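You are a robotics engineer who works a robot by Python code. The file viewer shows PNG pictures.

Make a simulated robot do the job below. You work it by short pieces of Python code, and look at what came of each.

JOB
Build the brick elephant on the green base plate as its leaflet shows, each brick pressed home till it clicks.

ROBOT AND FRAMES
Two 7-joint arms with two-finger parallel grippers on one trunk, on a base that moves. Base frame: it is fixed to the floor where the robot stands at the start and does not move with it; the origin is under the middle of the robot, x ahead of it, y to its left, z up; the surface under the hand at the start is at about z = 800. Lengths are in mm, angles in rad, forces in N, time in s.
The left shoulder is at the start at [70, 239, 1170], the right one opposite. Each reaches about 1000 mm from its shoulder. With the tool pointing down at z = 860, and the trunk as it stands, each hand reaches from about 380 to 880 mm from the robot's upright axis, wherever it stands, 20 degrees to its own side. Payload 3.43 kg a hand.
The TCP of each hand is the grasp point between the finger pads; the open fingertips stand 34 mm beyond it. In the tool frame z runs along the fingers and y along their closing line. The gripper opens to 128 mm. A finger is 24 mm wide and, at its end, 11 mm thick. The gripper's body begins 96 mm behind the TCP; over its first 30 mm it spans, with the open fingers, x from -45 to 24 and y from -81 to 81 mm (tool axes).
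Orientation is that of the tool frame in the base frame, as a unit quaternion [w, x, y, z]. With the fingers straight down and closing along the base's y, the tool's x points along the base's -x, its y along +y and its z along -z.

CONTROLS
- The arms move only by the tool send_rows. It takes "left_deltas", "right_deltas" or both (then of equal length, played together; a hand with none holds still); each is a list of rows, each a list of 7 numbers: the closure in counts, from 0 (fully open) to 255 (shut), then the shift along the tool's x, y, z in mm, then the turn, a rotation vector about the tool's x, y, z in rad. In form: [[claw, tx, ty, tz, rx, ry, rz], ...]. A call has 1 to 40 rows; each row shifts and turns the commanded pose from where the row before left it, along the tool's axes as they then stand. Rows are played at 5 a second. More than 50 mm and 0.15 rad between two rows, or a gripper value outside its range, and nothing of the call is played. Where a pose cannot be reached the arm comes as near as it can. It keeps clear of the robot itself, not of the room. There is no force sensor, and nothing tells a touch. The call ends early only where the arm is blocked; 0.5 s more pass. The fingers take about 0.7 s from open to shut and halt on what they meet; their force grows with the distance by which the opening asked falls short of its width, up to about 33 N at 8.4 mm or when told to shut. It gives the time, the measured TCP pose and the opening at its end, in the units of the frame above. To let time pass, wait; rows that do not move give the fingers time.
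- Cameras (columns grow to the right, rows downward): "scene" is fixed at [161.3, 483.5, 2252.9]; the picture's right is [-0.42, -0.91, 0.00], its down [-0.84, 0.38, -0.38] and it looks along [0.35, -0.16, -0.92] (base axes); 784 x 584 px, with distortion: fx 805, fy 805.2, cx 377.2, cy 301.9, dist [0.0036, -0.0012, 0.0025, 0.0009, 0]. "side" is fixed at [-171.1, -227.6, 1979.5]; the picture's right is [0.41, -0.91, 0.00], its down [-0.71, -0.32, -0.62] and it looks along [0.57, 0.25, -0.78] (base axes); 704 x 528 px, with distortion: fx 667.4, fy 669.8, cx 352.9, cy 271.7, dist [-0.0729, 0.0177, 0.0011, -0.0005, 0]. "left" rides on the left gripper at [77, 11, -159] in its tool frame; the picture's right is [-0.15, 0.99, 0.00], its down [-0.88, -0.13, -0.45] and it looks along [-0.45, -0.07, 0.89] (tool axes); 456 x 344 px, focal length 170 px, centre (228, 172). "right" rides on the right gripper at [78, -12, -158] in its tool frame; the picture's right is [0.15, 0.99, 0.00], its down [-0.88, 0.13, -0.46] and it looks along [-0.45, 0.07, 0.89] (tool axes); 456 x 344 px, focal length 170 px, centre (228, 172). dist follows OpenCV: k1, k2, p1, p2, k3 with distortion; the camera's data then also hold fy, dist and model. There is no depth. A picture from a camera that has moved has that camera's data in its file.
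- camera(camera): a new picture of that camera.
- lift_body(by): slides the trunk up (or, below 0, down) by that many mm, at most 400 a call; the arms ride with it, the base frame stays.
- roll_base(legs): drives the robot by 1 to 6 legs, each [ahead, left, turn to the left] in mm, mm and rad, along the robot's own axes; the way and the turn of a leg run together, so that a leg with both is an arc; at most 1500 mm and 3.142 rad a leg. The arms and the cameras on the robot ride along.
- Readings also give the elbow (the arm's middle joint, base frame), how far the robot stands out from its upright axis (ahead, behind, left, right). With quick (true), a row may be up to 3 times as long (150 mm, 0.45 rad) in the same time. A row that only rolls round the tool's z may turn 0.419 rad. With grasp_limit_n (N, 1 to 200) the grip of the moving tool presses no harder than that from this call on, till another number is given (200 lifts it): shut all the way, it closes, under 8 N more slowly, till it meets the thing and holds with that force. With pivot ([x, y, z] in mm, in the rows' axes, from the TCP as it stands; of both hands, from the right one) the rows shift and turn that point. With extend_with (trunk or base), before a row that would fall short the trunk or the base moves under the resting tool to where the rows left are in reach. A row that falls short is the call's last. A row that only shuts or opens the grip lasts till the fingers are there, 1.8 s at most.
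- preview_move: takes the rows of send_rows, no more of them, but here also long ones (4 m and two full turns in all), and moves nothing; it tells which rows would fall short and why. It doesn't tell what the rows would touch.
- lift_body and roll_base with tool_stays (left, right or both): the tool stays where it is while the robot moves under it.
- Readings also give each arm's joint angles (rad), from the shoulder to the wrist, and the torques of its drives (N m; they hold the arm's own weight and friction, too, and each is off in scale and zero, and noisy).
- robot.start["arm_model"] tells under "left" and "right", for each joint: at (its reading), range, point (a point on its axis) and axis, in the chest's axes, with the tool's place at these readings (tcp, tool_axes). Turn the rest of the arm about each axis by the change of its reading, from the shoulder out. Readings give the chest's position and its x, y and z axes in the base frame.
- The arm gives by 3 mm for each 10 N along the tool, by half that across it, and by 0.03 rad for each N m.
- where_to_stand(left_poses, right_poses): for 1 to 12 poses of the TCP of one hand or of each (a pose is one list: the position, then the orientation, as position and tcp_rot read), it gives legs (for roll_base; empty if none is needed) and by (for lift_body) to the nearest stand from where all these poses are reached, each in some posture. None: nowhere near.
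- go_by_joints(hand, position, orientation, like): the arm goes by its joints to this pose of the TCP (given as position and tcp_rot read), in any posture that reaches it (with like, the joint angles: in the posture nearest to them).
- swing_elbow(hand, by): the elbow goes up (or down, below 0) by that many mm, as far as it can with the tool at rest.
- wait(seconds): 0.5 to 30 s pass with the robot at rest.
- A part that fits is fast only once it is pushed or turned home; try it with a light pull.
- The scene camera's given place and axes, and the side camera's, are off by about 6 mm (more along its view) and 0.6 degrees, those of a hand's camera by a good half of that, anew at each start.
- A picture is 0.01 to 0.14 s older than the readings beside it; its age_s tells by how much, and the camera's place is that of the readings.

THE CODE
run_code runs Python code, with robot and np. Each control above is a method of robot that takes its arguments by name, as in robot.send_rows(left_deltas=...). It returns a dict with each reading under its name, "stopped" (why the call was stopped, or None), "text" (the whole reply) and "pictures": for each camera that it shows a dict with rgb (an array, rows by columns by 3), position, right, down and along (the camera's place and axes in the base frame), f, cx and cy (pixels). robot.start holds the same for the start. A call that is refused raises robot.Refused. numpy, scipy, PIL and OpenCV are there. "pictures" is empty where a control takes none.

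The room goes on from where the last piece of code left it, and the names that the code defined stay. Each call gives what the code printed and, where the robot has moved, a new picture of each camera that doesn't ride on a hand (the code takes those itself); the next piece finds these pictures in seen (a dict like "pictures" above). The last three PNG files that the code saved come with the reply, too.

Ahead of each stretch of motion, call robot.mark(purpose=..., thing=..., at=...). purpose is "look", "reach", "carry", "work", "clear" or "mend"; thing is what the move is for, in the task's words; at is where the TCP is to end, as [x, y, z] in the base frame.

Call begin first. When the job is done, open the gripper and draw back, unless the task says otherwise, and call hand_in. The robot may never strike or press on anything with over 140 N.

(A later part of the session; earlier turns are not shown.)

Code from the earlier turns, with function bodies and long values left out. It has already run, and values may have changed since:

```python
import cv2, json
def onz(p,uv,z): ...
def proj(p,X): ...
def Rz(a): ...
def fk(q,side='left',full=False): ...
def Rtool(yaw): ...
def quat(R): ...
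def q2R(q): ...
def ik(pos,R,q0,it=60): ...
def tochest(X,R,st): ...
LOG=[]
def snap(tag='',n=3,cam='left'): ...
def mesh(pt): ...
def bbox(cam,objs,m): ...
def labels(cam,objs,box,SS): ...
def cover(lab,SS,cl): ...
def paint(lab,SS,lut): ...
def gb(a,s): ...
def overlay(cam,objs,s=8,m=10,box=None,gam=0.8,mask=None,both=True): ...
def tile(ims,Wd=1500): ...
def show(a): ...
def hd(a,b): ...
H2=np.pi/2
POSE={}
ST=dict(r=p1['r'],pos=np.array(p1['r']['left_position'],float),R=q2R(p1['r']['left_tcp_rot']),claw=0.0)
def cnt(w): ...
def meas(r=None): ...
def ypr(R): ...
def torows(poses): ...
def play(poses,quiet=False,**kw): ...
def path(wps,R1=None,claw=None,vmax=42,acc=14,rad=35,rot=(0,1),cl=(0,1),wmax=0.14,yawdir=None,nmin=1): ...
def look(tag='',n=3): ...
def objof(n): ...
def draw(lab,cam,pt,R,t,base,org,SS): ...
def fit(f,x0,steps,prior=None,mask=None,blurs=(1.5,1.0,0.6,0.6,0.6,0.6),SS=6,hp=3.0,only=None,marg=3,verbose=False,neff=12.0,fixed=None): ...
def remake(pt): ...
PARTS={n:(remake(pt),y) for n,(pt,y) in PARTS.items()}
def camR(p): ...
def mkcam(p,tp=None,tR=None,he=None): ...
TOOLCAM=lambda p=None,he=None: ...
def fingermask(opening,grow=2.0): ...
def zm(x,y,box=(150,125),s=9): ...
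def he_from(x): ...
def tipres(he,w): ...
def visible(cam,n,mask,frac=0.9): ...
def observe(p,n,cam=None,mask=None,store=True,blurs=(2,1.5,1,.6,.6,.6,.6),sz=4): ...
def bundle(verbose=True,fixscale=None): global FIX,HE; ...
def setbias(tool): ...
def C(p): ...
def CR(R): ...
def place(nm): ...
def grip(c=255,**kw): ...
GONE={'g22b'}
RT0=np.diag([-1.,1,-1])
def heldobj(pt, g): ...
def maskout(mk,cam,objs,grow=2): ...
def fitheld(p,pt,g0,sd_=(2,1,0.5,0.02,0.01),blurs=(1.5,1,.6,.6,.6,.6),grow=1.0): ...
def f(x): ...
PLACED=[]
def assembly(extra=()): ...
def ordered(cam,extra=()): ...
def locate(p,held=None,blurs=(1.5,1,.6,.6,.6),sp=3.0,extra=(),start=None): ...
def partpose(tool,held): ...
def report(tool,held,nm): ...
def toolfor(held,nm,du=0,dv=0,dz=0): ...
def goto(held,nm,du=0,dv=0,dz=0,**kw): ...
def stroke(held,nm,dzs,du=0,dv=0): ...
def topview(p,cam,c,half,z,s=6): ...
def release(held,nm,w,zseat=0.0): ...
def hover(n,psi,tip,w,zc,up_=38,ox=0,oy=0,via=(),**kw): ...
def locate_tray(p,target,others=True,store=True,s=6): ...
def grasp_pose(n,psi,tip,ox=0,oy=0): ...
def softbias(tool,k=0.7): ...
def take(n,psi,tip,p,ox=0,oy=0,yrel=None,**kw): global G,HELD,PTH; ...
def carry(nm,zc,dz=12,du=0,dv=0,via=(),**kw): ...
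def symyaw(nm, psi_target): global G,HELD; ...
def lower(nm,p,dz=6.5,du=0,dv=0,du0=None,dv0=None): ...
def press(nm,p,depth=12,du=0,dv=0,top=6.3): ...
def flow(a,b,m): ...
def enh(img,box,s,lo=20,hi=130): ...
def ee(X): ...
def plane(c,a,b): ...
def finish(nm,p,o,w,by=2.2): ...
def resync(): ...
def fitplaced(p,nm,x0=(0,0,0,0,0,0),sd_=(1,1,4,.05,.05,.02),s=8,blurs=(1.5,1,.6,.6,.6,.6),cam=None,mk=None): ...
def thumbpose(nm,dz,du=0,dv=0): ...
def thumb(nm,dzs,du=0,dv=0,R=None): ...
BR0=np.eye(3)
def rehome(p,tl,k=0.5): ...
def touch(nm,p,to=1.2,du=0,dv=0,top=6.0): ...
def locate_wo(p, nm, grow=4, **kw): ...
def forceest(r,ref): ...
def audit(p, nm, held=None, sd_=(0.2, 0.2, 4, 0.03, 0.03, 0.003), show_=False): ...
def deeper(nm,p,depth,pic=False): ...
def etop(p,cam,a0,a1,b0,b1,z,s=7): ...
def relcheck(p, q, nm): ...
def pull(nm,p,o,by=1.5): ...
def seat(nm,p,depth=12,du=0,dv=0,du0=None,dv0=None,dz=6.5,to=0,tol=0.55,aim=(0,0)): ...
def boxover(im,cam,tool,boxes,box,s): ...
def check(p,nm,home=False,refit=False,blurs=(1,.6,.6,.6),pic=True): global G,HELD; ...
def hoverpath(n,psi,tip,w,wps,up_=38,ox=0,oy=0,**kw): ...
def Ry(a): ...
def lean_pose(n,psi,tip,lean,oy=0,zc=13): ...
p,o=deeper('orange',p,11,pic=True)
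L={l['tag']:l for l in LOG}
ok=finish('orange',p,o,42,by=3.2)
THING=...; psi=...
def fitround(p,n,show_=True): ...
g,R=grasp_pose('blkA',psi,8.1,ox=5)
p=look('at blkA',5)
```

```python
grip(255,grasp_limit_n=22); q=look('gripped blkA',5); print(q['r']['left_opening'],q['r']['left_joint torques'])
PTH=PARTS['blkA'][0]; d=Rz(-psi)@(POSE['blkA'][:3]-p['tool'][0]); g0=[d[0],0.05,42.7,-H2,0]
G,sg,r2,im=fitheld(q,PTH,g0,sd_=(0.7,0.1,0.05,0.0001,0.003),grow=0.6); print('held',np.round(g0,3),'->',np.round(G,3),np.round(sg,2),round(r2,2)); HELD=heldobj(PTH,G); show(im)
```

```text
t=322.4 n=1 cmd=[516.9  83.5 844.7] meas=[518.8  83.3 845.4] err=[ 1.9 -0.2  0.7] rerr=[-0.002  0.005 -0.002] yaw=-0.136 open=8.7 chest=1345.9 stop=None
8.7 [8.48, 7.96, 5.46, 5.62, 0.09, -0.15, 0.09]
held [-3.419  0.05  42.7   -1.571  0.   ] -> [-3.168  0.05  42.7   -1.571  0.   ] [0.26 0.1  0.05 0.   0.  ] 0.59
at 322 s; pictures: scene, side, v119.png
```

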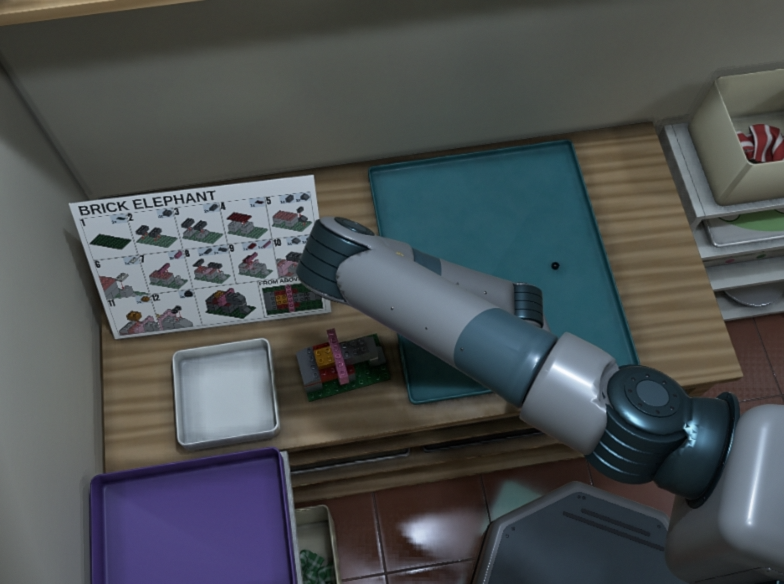

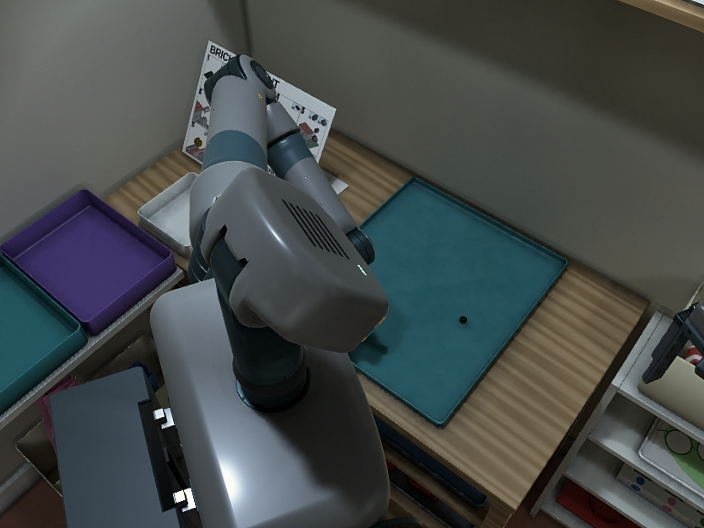

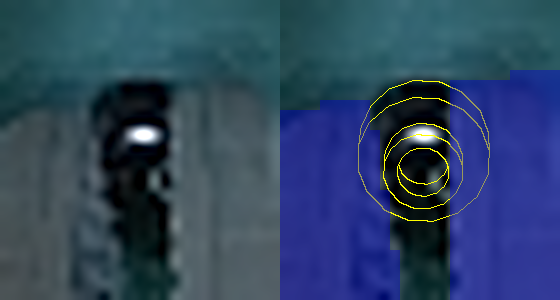

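```python
views=[]
for l in LOG:
    if 'left_position' not in l.get('r',{}) or not l['tag'].startswith(('hover','gripped')): continue
    cam=mkcam(l)
    for n in('blkA','blkB'):
        if l['tag'].endswith('blkA'): continue
        d=POSE[n][:3]-cam['position']; z=d@cam['along']
        if z>50 and visible(cam,n,fingermask(l['r']['left_opening']),0.98): views.append((z,n,l,np.degrees(np.arctan2(np.linalg.norm(d[:2]),-d[2]))))
views.sort(key=lambda a:a[0]); print([(round(v[0]),v[1],v[2]['tag'],round(v[3])) for v in views[:14]])
ims=[]
for z,n,l,a in views[:8]:
    cam=mkcam(l); pt=PARTS[n][0]; t0=POSE[n][:3]
    f=lambda x:(cam,[(pt,np.eye(3),t0+[x[0],x[1],0])])
    x,cv,inf=fit(f,np.zeros(2),[.3,.3],prior=(np.zeros(2),[3,3]),mask=None,blurs=(2,1.5,1,.6,.6,.6),SS=8)
    ims.append(overlay(*f(x),s=10,m=4))
show(tile(ims))
```

```text
[(156, 'blkA', 'gripped g22b', 12), (174, 'blkB', 'hover white', 41), (174, 'blkB', 'gripped g22e', 43), (175, 'blkB', 'gripped g24a', 22), (180, 'blkA', 'hover redbr', 19), (182, 'blkA', 'hover p6', 28), (193, 'blkA', 'gripped g24a', 41), (197, 'blkA', 'gripped s24', 33), (199, 'blkB', 'gripped redbr', 41), (199, 'blkB', 'gripped g24b', 20), (203, 'blkB', 'gripped g24c', 23), (208, 'blkA', 'hover g22b', 9), (209, 'blkB', 'hover g24a', 19), (210, 'blkB', 'hover g22e', 37)]
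at 322 s; pictures: v120.png
```

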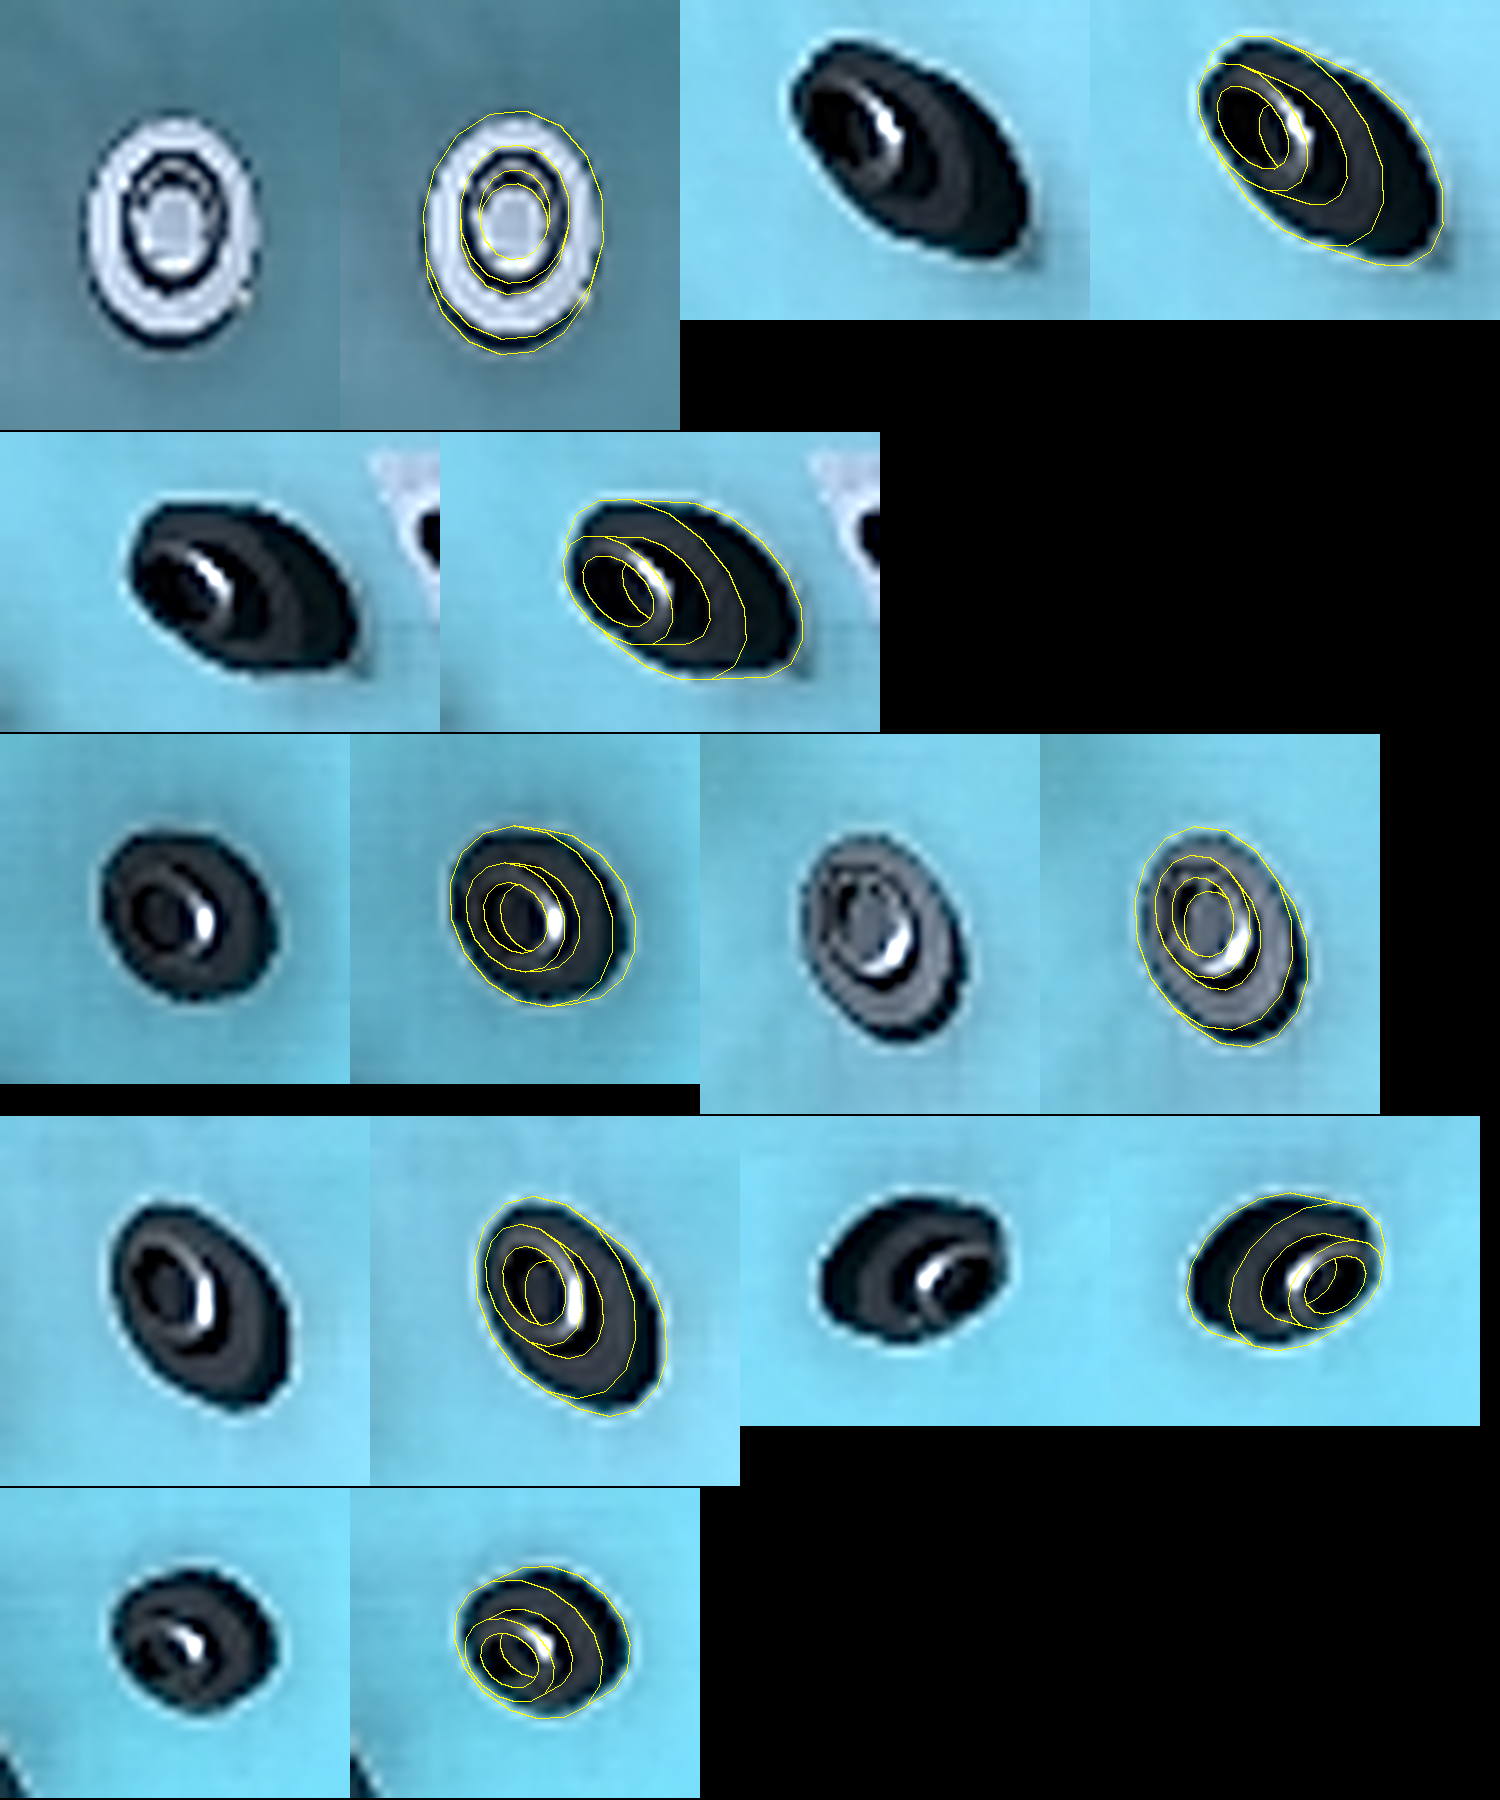

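```python
from scipy.optimize import least_squares
def silh(cam,t,r,box,SS=8):
    x0,y0,x1,y1=box; m=np.zeros(((y1-y0)*SS,(x1-x0)*SS),np.uint8); a=np.linspace(0,2*np.pi,64,endpoint=False)
    for rr,za,zb in((r,0,6.4),(4.8,6.4,10.3)):
        V=np.vstack([np.c_[rr*np.cos(a),rr*np.sin(a),np.full(64,z)] for z in(za,zb)])+t
        uv=((proj(cam,V)-[x0,y0]+0.5)*SS-0.5)*16
        cv2.fillConvexPoly(m,cv2.convexHull(np.round(uv).astype(np.int32))[:,0],255,cv2.LINE_AA,4)
    return cv2.GaussianBlur(cv2.resize(m.astype(np.float32)/255,(x1-x0,y1-y0),interpolation=cv2.INTER_AREA),(0,0),0.45)
def fitsil(cam,img,t0,mk=None,r0=None):
    c=proj(cam,t0+[0,0,3])[0]; R_=int(16*170/((t0-cam['position'])@cam['along']))+2; box=(int(c[0])-R_,int(c[1])-R_,int(c[0])+R_+1,int(c[1])+R_+1)
    I=img[box[1]:box[3],box[0]:box[2]]; S=(I[...,1]+I[...,2])/2-I[...,0]   # teal-ness: blind to grey glints
    W=np.ones(S.shape) if mk is None else mk[box[1]:box[3],box[0]:box[2]].astype(float)
    yy,xx=np.mgrid[:S.shape[0],:S.shape[1]]/S.shape[0]-.5
    def res(x):
        m=silh(cam,t0+[x[0],x[1],0],r0 or x[2],box); near=cv2.dilate((m>.5).astype(np.uint8),np.ones((7,7),np.uint8))*W
        A=np.stack([m,1-m,(1-m)*xx,(1-m)*yy],-1)*near[...,None]; b=S*near; k=np.linalg.lstsq(A.reshape(-1,4),b.ravel(),rcond=None)[0]
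        return (A@k-b).ravel()
    x=np.array([0,0,7.8]) 
    for it in range(8):
        r=res(x); J=np.stack([(res(x+d)-res(x-d))/0.3 for d in np.eye(3)*0.15],1); x=x-np.linalg.lstsq(J,r,rcond=1e-6)[0]
    return x
def glint(cam,img,t):
    c=proj(cam,t+[0,0,10.3])[0]; x0,y0=int(c[0])-8,int(c[1])-8; I=img[y0:y0+17,x0:x0+17,0].copy(); j,i=np.unravel_index(cv2.GaussianBlur(I,(0,0),.8).argmax(),I.shape)
    Wt=np.clip(I-0.45*I.max(),0,None); yy,xx=np.mgrid[:17,:17]; Wt*=(np.hypot(xx-i,yy-j)<3.5)
    return np.array([(Wt*xx).sum()/Wt.sum()+x0,(Wt*yy).sum()/Wt.sum()+y0])
for z,n,l,a in views[:24]:
    if a<15 or a>34: continue
    cam=mkcam(l); t0=POSE[n][:3]; x=fitsil(cam,l['img'],t0); t=t0+[x[0],x[1],0]
    P=onz(cam,glint(cam,l['img'],t)[None],t[2]+10.1)[0]; e=(cam['position']-t)[:2]; e/=np.linalg.norm(e); d=(P-t)[:2]
    print(n,l['tag'],round(a),round(z),np.round(x,2),'glint along',round(d@e,2),'across',round(d@[-e[1],e[0]],2))
L={l['tag']:l for l in LOG}
for tag in('hover blkA','at blkA','gripped blkA'):
    l=L[tag]; tp,tR=meas(l['r']); 
    if tag!='hover blkA': tp=np.r_[tp[:2],846.1]
    cam=mkcam(l,tp,tR); t0=POSE['blkA'][:3]+[1,1,0]; mk=fingermask(l['r']['left_opening'],1.0)
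    P=onz(cam,glint(cam,l['img'],t0)[None],t0[2]+10.1)[0]; print(tag,'glint in tool axes',np.round(Rz(-psi)@(P-tp),2))
    if tag!='gripped blkA':
        x=fitsil(cam,l['img'],t0,mk); print('   silhouette',np.round(Rz(-psi)@(t0+[x[0],x[1],0]-tp),2),round(x[2],2))
```

```text
blkB gripped g24a 22 175 [ 0.15 -0.22  7.52] glint along 4.21 across -0.51
blkA hover redbr 19 180 [ 0.03 -0.26  7.54] glint along 3.47 across 0.38
blkA hover p6 28 182 [0.22 0.13 7.48] glint along 3.69 across 0.55
blkA gripped s24 33 197 [-0.07 -0.17  7.42] glint along 4.1 across -0.27
blkB gripped g24b 20 199 [ 0.17 -0.15  7.54] glint along 4.05 across 0.52
blkB gripped g24c 23 203 [0.28 0.12 7.47] glint along 3.21 across 2.14
blkB hover g24a 19 209 [ 0.25 -0.05  7.54] glint along 3.99 across -0.44
blkA hover s24 29 233 [ 0.05 -0.15  7.42] glint along 3.92 across 0.15
blkB hover g24b 17 235 [ 0.14 -0.33  7.51] glint along 3.84 across -0.09
blkB hover g24c 19 238 [ 0.12 -0.18  7.54] glint along 2.85 across 2.35
hover blkA glint in tool axes [ -9.9    3.23 -47.51]
   silhouette [ -5.74   2.61 -57.61] 7.59
at blkA glint in tool axes [ -7.91   0.53 -32.21]
   silhouette [ -4.02  -0.14 -42.31] 7.64
gripped blkA glint in tool axes [ -7.92   0.71 -32.21]
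at 322 s; pictures: none, as the robot has not moved
```

```python
G=np.array([-4.0,0.05,42.3,-H2,0.]); HELD=heldobj(PTH,G); GONE.add('blkA')
symyaw('eyeA',-0.13); ST['b']=np.array([0.6,1.6,1.2]); print(toolfor(HELD,'eyeA')[0],ypr(toolfor(HELD,'eyeA')[1]))
def heldglint(p):
    cam=mkcam(p,np.zeros(3),RT0); t=np.array([G[0],0,-G[2]]); P=onz(cam,glint(cam,p['img'],t)[None],t[2]+10.1)[0]
    print('glint in hand',np.round(P[:2],2),'opening',p['r']['left_opening'])
heldglint(q)
p=carry('eyeA',955,dz=13,lift=40,via=[(552,130,905),(605,235,952)])
if p:
    o=check(p,'eyeA',home=True); heldglint(p)
```

```text
[627.38180748 311.70933648 930.48907066] (np.float64(-0.13447505893468098), array([0., 0.]))
glint in hand [-7.81  0.77] opening 8.7
t=325.2 n=11 cmd=[626.8 310.1 942.3] meas=[627.1 310.7 944.1] err=[0.3 0.6 1.8] rerr=[-0.002  0.004 -0.002] yaw=-0.136 open=8.7 chest=1342.8 stop=None
locate: tool-reading [ 0.89 -0.79 -0.1 ] [ 0.0001 -0.0004  0.0069] sd [0.2  0.13 0.31] r2 0.69 last [ 0.04  0.   -0.03]
plate moved [-0.67  1.53] -0.0069
eyeA off (u,v,z) [ 1.81  0.7  13.53] tilt u,v, yaw [-0.0035 -0.0021  0.0053]
tool-cmd [0.26 1.4  1.71]
glint in hand [-7.95 -0.1 ] opening 8.7
at 325 s; pictures: scene, side, v121.png
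```

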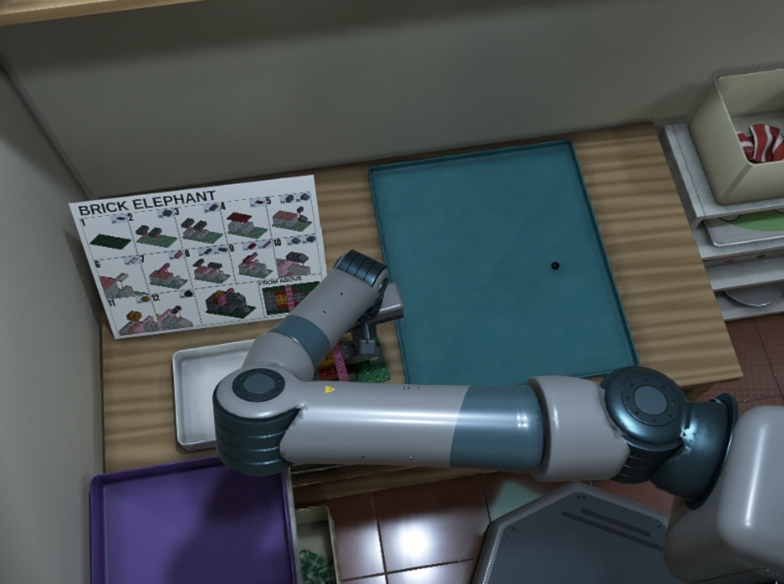

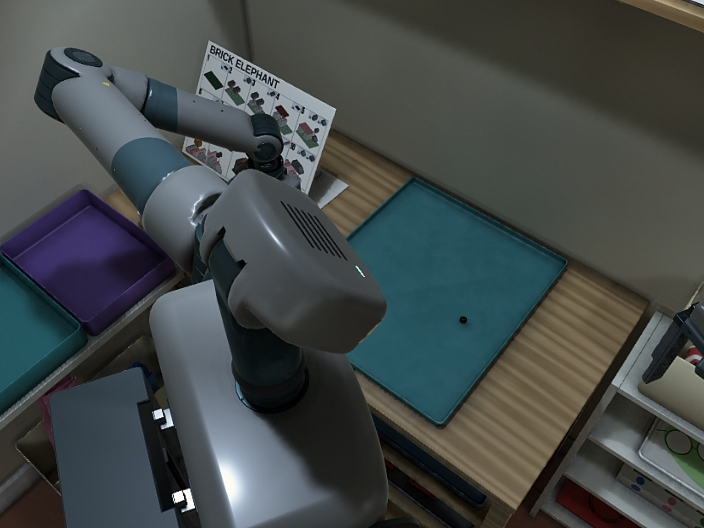

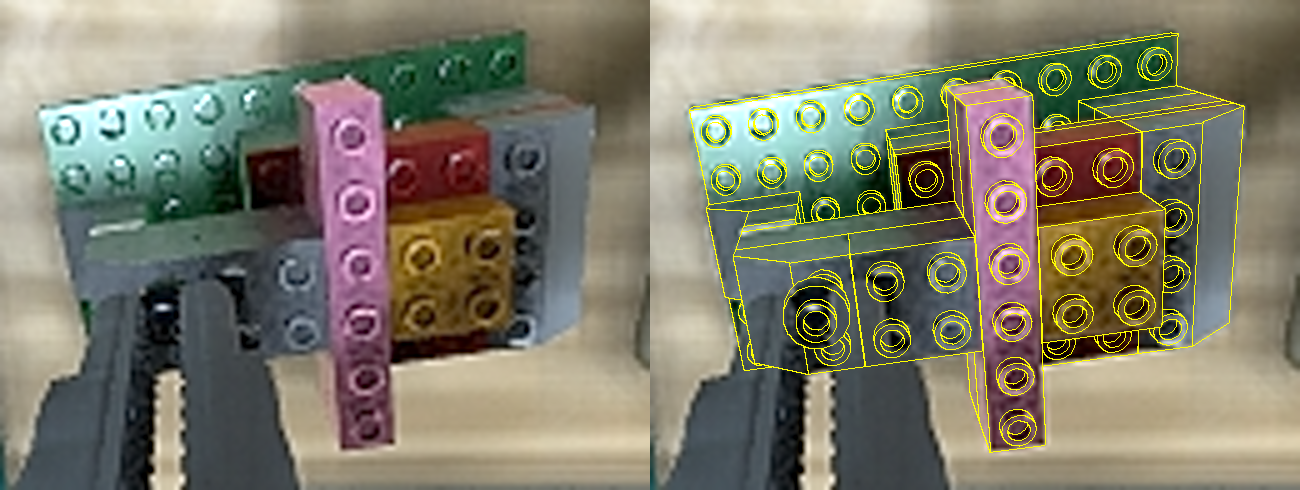

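```python
p=lower('eyeA',p,dz=6.3); o=check(p,'eyeA',pic=False); heldglint(p)
```

```text
t=326.1 n=3 cmd=[626.2 311.9 935.1] meas=[626.2 313.7 934.9] err=[ 0.   1.8 -0.2] rerr=[-0.     0.005  0.004] yaw=-0.136 open=8.7 chest=1342.8 stop=None
locate: tool-reading [0.4  0.27 0.58] [ 0.0002 -0.0007  0.0005] sd [0.19 0.12 0.29] r2 0.68 last [ 0.01 -0.   -0.02]
eyeA off (u,v,z) [-0.65 -0.08  5.  ] tilt u,v, yaw [-0.0033  0.      0.0058]
tool-cmd [0.45 2.08 0.35]
glint in hand [-7.95 -0.1 ] opening 8.7
at 326 s; pictures: scene, side
```

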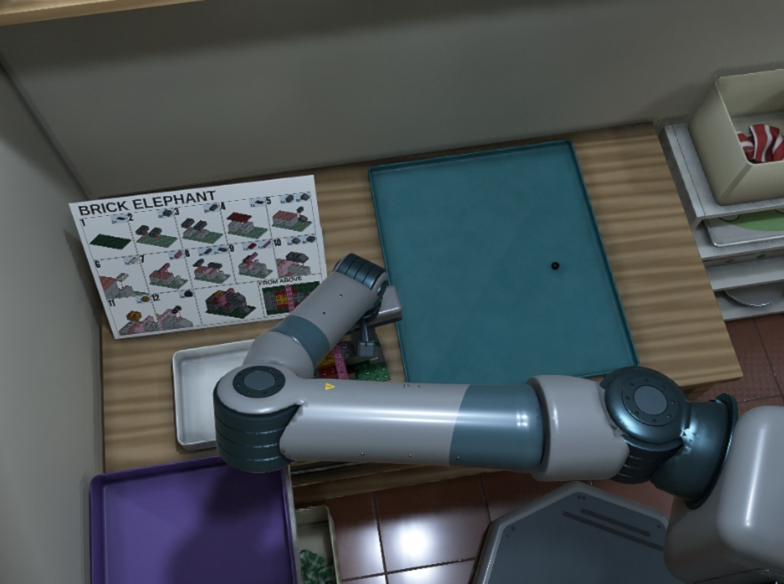

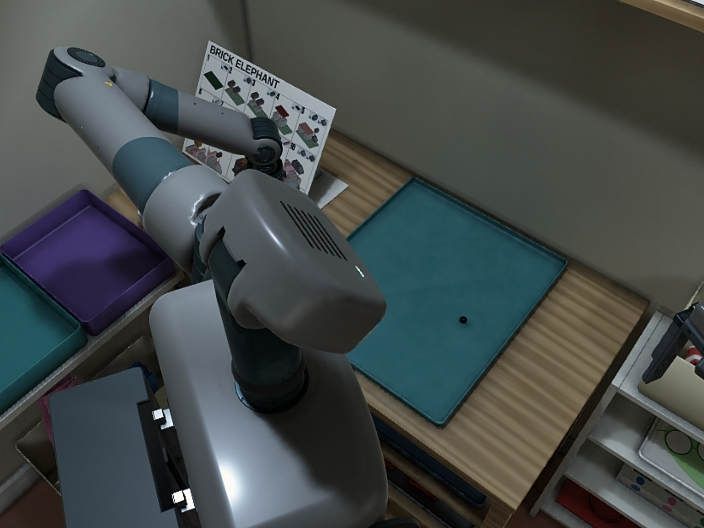

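```python
softbias(p['tool'],0.9); robot.mark(purpose='work',thing=THING,at=toolfor(HELD,'eyeA')[0].tolist())
r=play(stroke(HELD,'eyeA',[5.0,4.4,3.4,2.4,1.4])); print(r['left_joint torques'])
p=look('touch eyeA',5); o=check(p,'eyeA'); heldglint(p)
```

```text
t=327.1 n=5 cmd=[626.  311.3 931.4] meas=[626.8 312.7 932.9] err=[0.8 1.4 1.5] rerr=[-0.004 -0.001 -0.   ] yaw=-0.144 open=8.7 chest=1342.2 stop=None
[-1.82, 5.9, 6.08, 0.79, 0.11, 0.15, 0.13]
locate: tool-reading [0.07 0.56 0.52] [ 0.0005 -0.0006  0.0014] sd [0.18 0.12 0.28] r2 0.69 last [ 0.01  0.   -0.01]
eyeA off (u,v,z) [0.11 0.55 2.92] tilt u,v, yaw [ 0.0028 -0.0032 -0.0014]
tool-cmd [0.86 1.97 2.01]
glint in hand [3.84 0.89] opening 8.7
at 327 s; pictures: scene, side, v122.png
```

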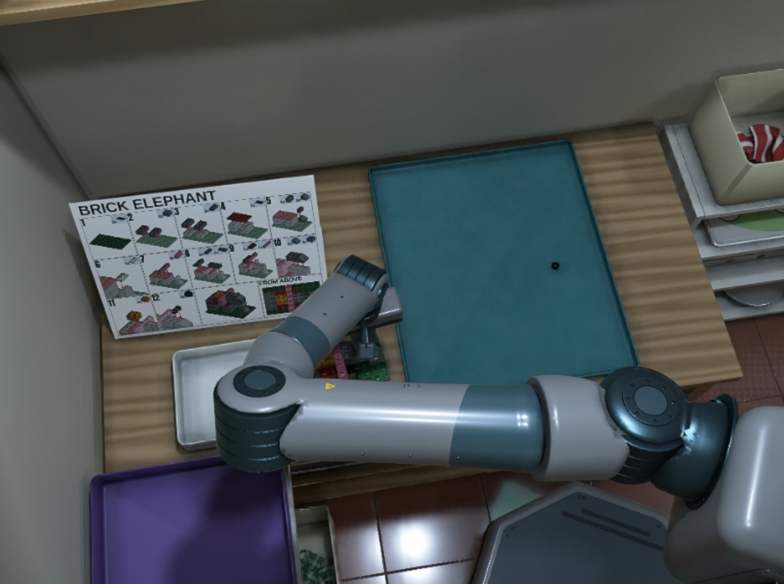

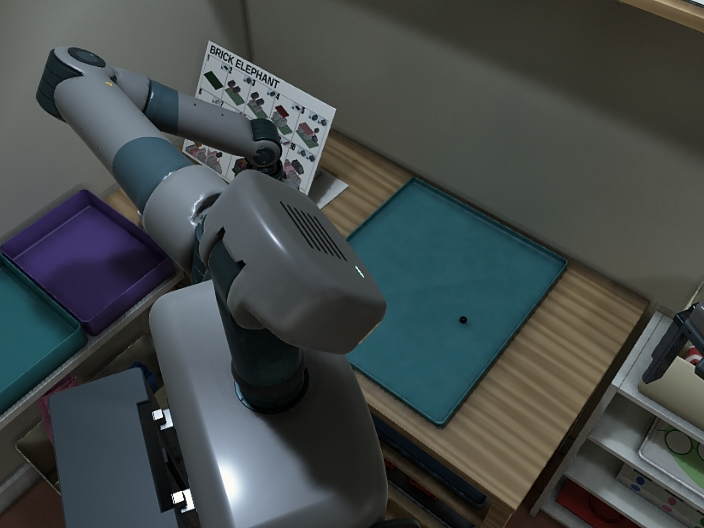

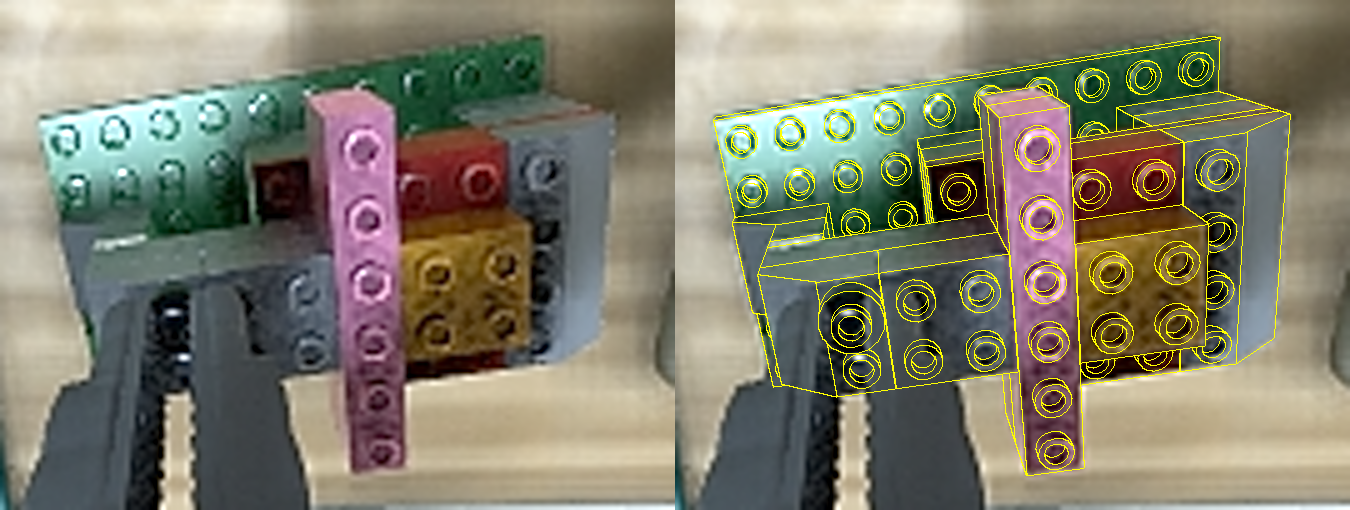

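```python
def glint(cam,img,t,rad=3):
    e=(cam['position']-t)[:2]; e=e/np.linalg.norm(e); c=proj(cam,t+[*(3.9*e),10.1])[0]; x0,y0=int(round(c[0]))-8,int(round(c[1]))-8
    I=img[y0:y0+17,x0:x0+17,0].copy(); yy,xx=np.mgrid[:17,:17]; I*=np.hypot(xx-8,yy-8)<=rad
    Wt=np.clip(I-0.45*I.max(),0,None); return np.array([(Wt*xx).sum()/Wt.sum()+x0,(Wt*yy).sum()/Wt.sum()+y0])
heldglint(p); pt_=p
r=play(stroke(HELD,'eyeA',[0.5,-1.5,-4,-6.5],0,-0.45)); print(r['left_joint torques'])
if r['stopped']: resync()
p=look('deeper eyeA',5); o=check(p,'eyeA'); heldglint(p); relcheck(pt_,p,'eyeA')
```

```text
glint in hand [-7.95 -0.09] opening 8.7
t=328.2 n=4 cmd=[625.6 311.4 923.5] meas=[625.9 312.  930.7] err=[0.3 0.6 7.2] rerr=[-0.002 -0.005 -0.002] yaw=-0.146 open=8.7 chest=1342.7 stop=None
[-3.23, 4.58, 3.75, 1.34, 0.76, 0.17, 0.04]
locate: tool-reading [ 0.5   1.18 -0.09] [ 0.     -0.0008  0.0052] sd [0.18 0.11 0.28] r2 0.69 last [ 0.01  0.01 -0.01]
eyeA off (u,v,z) [0.19 0.26 0.09] tilt u,v, yaw [ 0.0069 -0.0014  0.0004]
tool-cmd [0.83 1.82 7.1 ]
glint in hand [-7.94 -0.04] opening 8.7
part against model after the pull: shift [-0.27  0.04 -2.79] turn [-0.0016 -0.0033  0.0009]
at 328 s; pictures: scene, side, v123.png
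```

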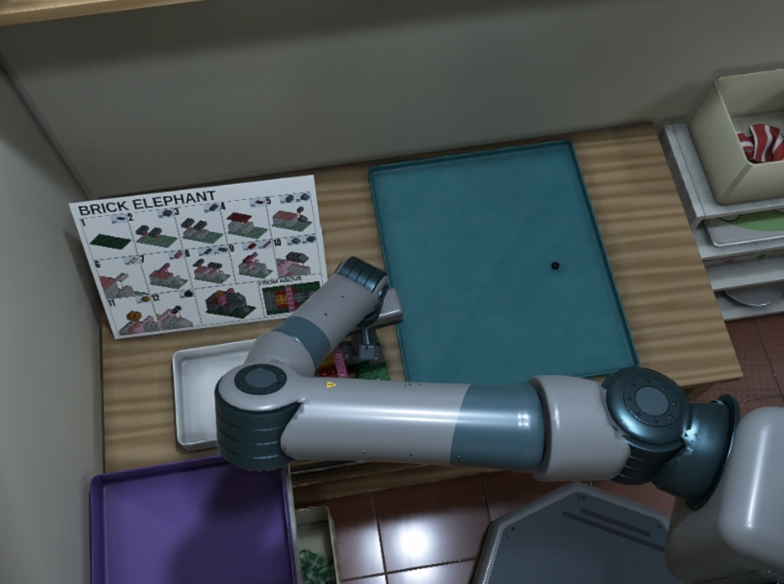

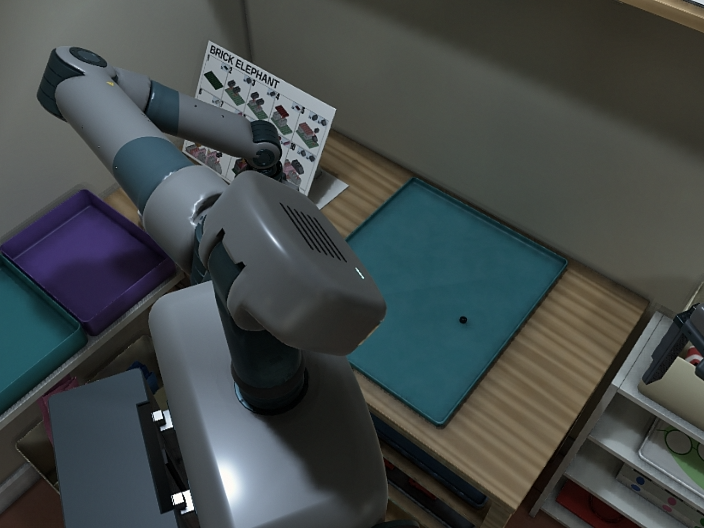

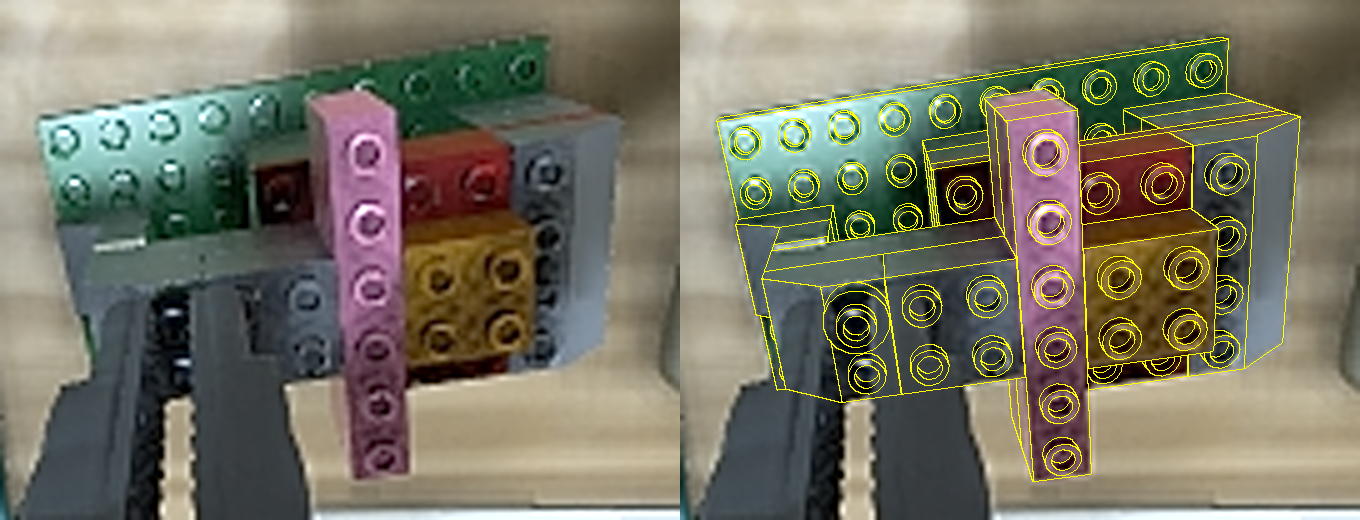

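```python
PLACED.append('eyeA'); release(HELD,'eyeA',14,o[0][2]); ST['b']=np.array([0.5,1.2,1.2]); ST['bR']=BR0
THING='second black round plate (eye)'; psi=POSE['base'][3]+H2
g,R=grasp_pose('blkB',psi,7.9,ox=5)
ps=path([np.r_[ST['pos'][:2],975],[645,150,950],C(g+[-3,25,55]),C(g+[0,0,40]),C(g+[0,0,16])],CR(R),rot=(0.17,0.85))
pv=robot.preview_move(left_deltas=torows(ps))['text']; print(len(ps),pv[:300]); print(np.round([a[0] for a in ps]))
def seeround(p,n,z=None):
    tp,tR=meas(p['r']); tp=tp if z is None else np.r_[tp[:2],z]
    cam=mkcam(p,tp,tR); t0=POSE[n][:3]; mk=fingermask(p['r']['left_opening'],1.0); x=fitsil(cam,p['img'],t0,mk); t=t0+[x[0],x[1],0]
    P=onz(cam,glint(cam,p['img'],t)[None],t[2]+10.1)[0]; e=(cam['position']-t)[:2]; e/=np.linalg.norm(e)
    print('seen-expected',np.round(x,2),'by glint',np.round(P[:2]-3.95*e-t0[:2],2))
    p['tool']=(tp-[x[0],x[1],0],tR); print('tool-cmd',np.round(p['tool'][0]-ST['pos'],2),'plate in tool axes',np.round(Rz(-psi)@(t-tp),2))
    show(overlay(cam,[(PARTS[n][0],np.eye(3),t)],s=14,m=10,mask=mk))
if 'every row' in pv:
    robot.mark(purpose='reach',thing=THING,at=g.tolist()); play(ps); p=look('hover blkB',5); seeround(p,'blkB')
```

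```text
t=329.1 n=3 cmd=[625.6 311.4 929.5] meas=[625.6 312.  930.4] err=[0.  0.6 0.9] rerr=[-0.002 -0.003  0.002] yaw=-0.142 open=14.7 chest=1341.6 stop=None
15 every row is in reach
[[ 626.  311.  936.]
 [ 626.  311.  957.]
 [ 629.  283.  970.]
 [ 634.  242.  964.]
 [ 639.  201.  958.]
 [ 643.  160.  951.]
 [ 647.  120.  944.]
 [ 649.   79.  935.]
 [ 652.   39.  927.]
 [ 654.   -2.  919.]
 [ 656.  -43.  910.]
 [ 659.  -83.  901.]
 [ 662. -114.  887.]
 [ 662. -120.  867.]
 [ 662. -120.  860.]]
t=332.7 n=15 cmd=[ 662.3 -119.7  860.5] meas=[ 661.4 -118.4  859.8] err=[-0.9  1.3 -0.7] rerr=[-0.002 -0.004 -0.003] yaw=-0.144 open=14.6 chest=1344.6 stop=None
seen-expected [-0.2   0.27  7.72] by glint [-0.05  1.36]
tool-cmd [-0.73  1.06 -0.69] plate in tool axes [ -3.8    0.31 -56.01]
at 333 s; pictures: scene, side, v124.png
```

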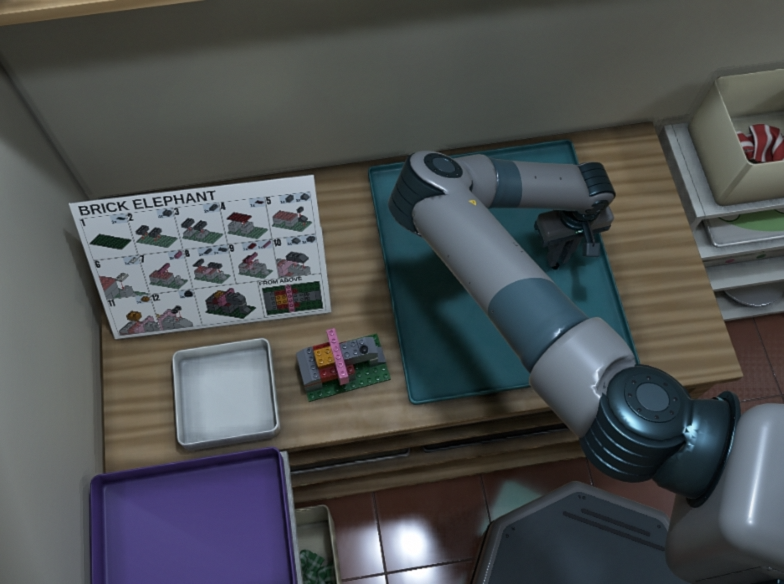

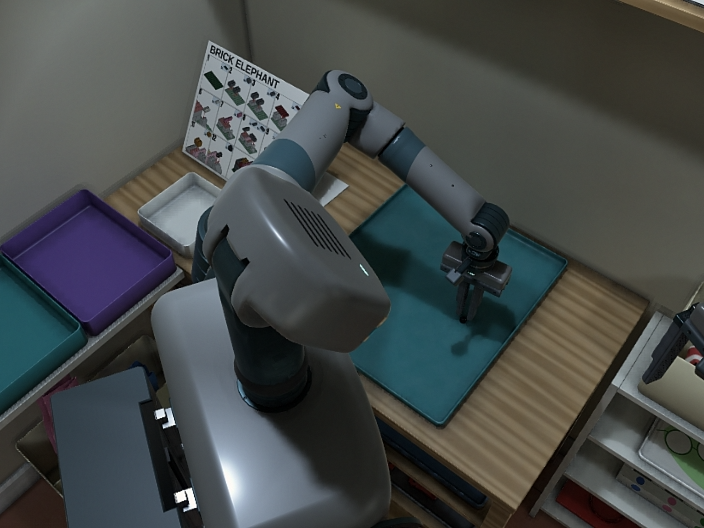

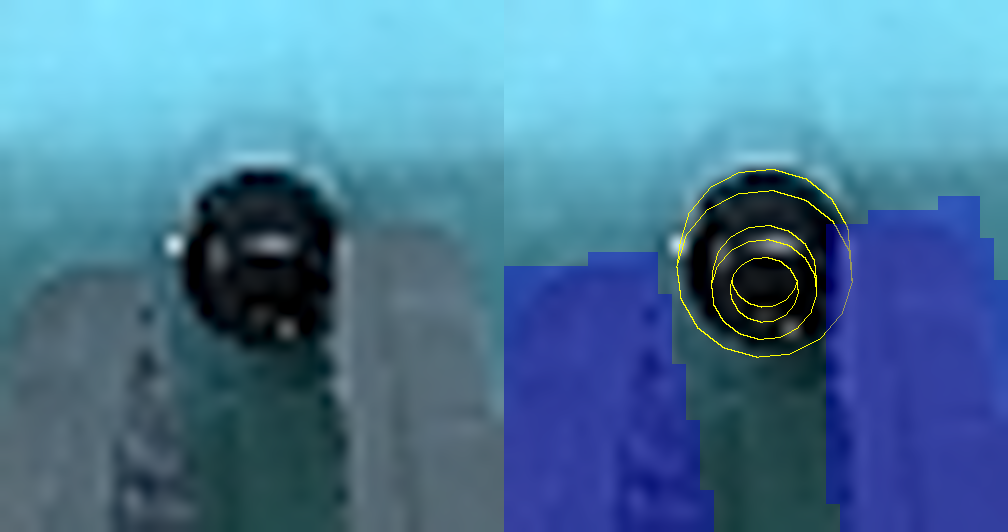

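```python
softbias(p['tool'],1.0); ST['b'][2]=0.3; ST['b'][1]-=0.2; g,R=grasp_pose('blkB',psi,7.9,ox=4.5)
play([(C(g+[0,0,d]),CR(R),ST['claw']) for d in(11,6.5,3,0.8,0)])
p=look('at blkB',5); seeround(p,'blkB')
```

```text
t=333.9 n=5 cmd=[ 663.1 -119.3  845.4] meas=[ 664.1 -119.8  845.3] err=[ 1.  -0.5 -0.1] rerr=[-0.003 -0.005 -0.004] yaw=-0.144 open=14.6 chest=1344.6 stop=None
seen-expected [ 1.61 -1.11  7.89] by glint [ 1.31 -1.15]
tool-cmd [-0.57  0.64 -0.09] plate in tool axes [ -4.69   0.19 -41.51]
at 334 s; pictures: scene, side, v125.png
```

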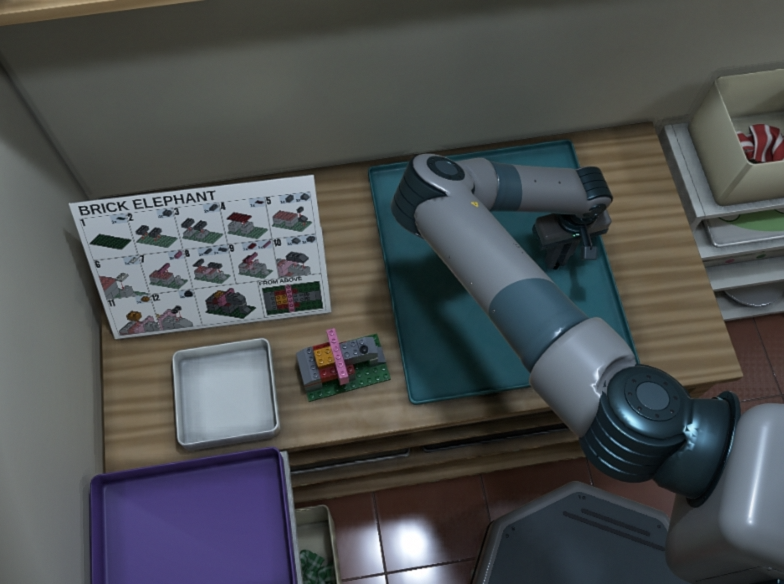

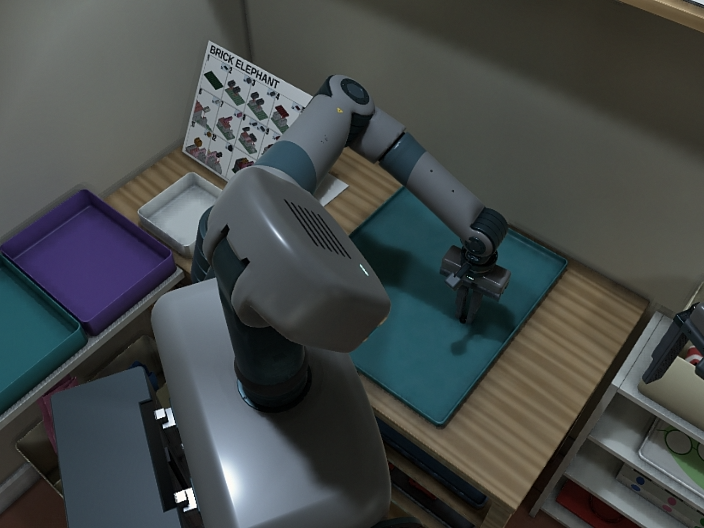

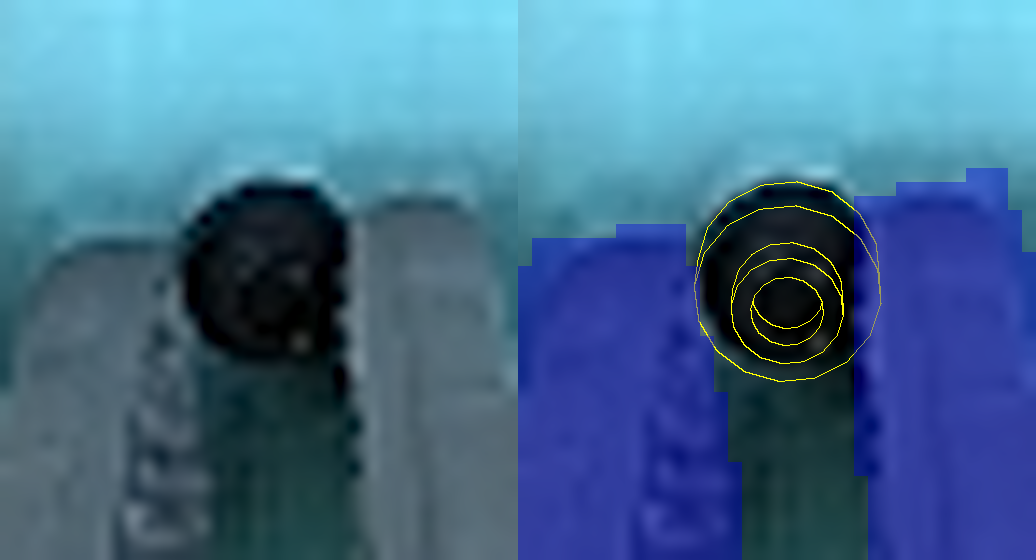

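```python
grip(255,grasp_limit_n=22); q=look('gripped blkB',5); w=q['r']['left_opening']; print(w)
if 7.8<w<9.6:
    G=np.array([-5.5,0.05,42.3,-H2,0.]); PTH=PARTS['blkB'][0]; HELD=heldobj(PTH,G); GONE.add('blkB')
    symyaw('eyeB',-0.14); ST['b']=np.array([0.4,1.6,1.2])
    p=carry('eyeB',962,dz=17,lift=55,via=[(655,100,955)])
    if p:
        o=check(p,'eyeB',home=True); heldglint(p)
        L={l['tag']:l for l in LOG}
        show(np.hstack([enh(L[t]['img'],(208,134,244,170),10,0,160) for t in('gripped blkA','over eyeA','gripped blkB','over eyeB')]))
```

```text
t=334.5 n=1 cmd=[ 663.1 -119.3  845.4] meas=[ 664.3 -119.8  845. ] err=[ 1.2 -0.5 -0.4] rerr=[-0.    -0.001 -0.002] yaw=-0.142 open=8.3 chest=1344.6 stop=None
8.3
t=338.0 n=15 cmd=[643.4 309.2 946.3] meas=[644.5 310.8 946.1] err=[ 1.1  1.6 -0.2] rerr=[ 0.002 -0.    -0.005] yaw=-0.146 open=8.1 chest=1343.1 stop=None
locate: tool-reading [-0.71 -0.57  0.09] [ 0.0003 -0.0006  0.0048] sd [0.18 0.12 0.28] r2 0.67 last [ 0.01  0.01 -0.03]
plate moved [0.45 0.93] -0.0048
eyeB off (u,v,z) [ 0.5   0.12 15.7 ] tilt u,v, yaw [0.0004 0.0024 0.    ]
tool-cmd [ 0.66  1.88 -0.1 ]
glint in hand [-9.05  0.93] opening 8.1
at 338 s; pictures: scene, side, v126.png, v127.png
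```

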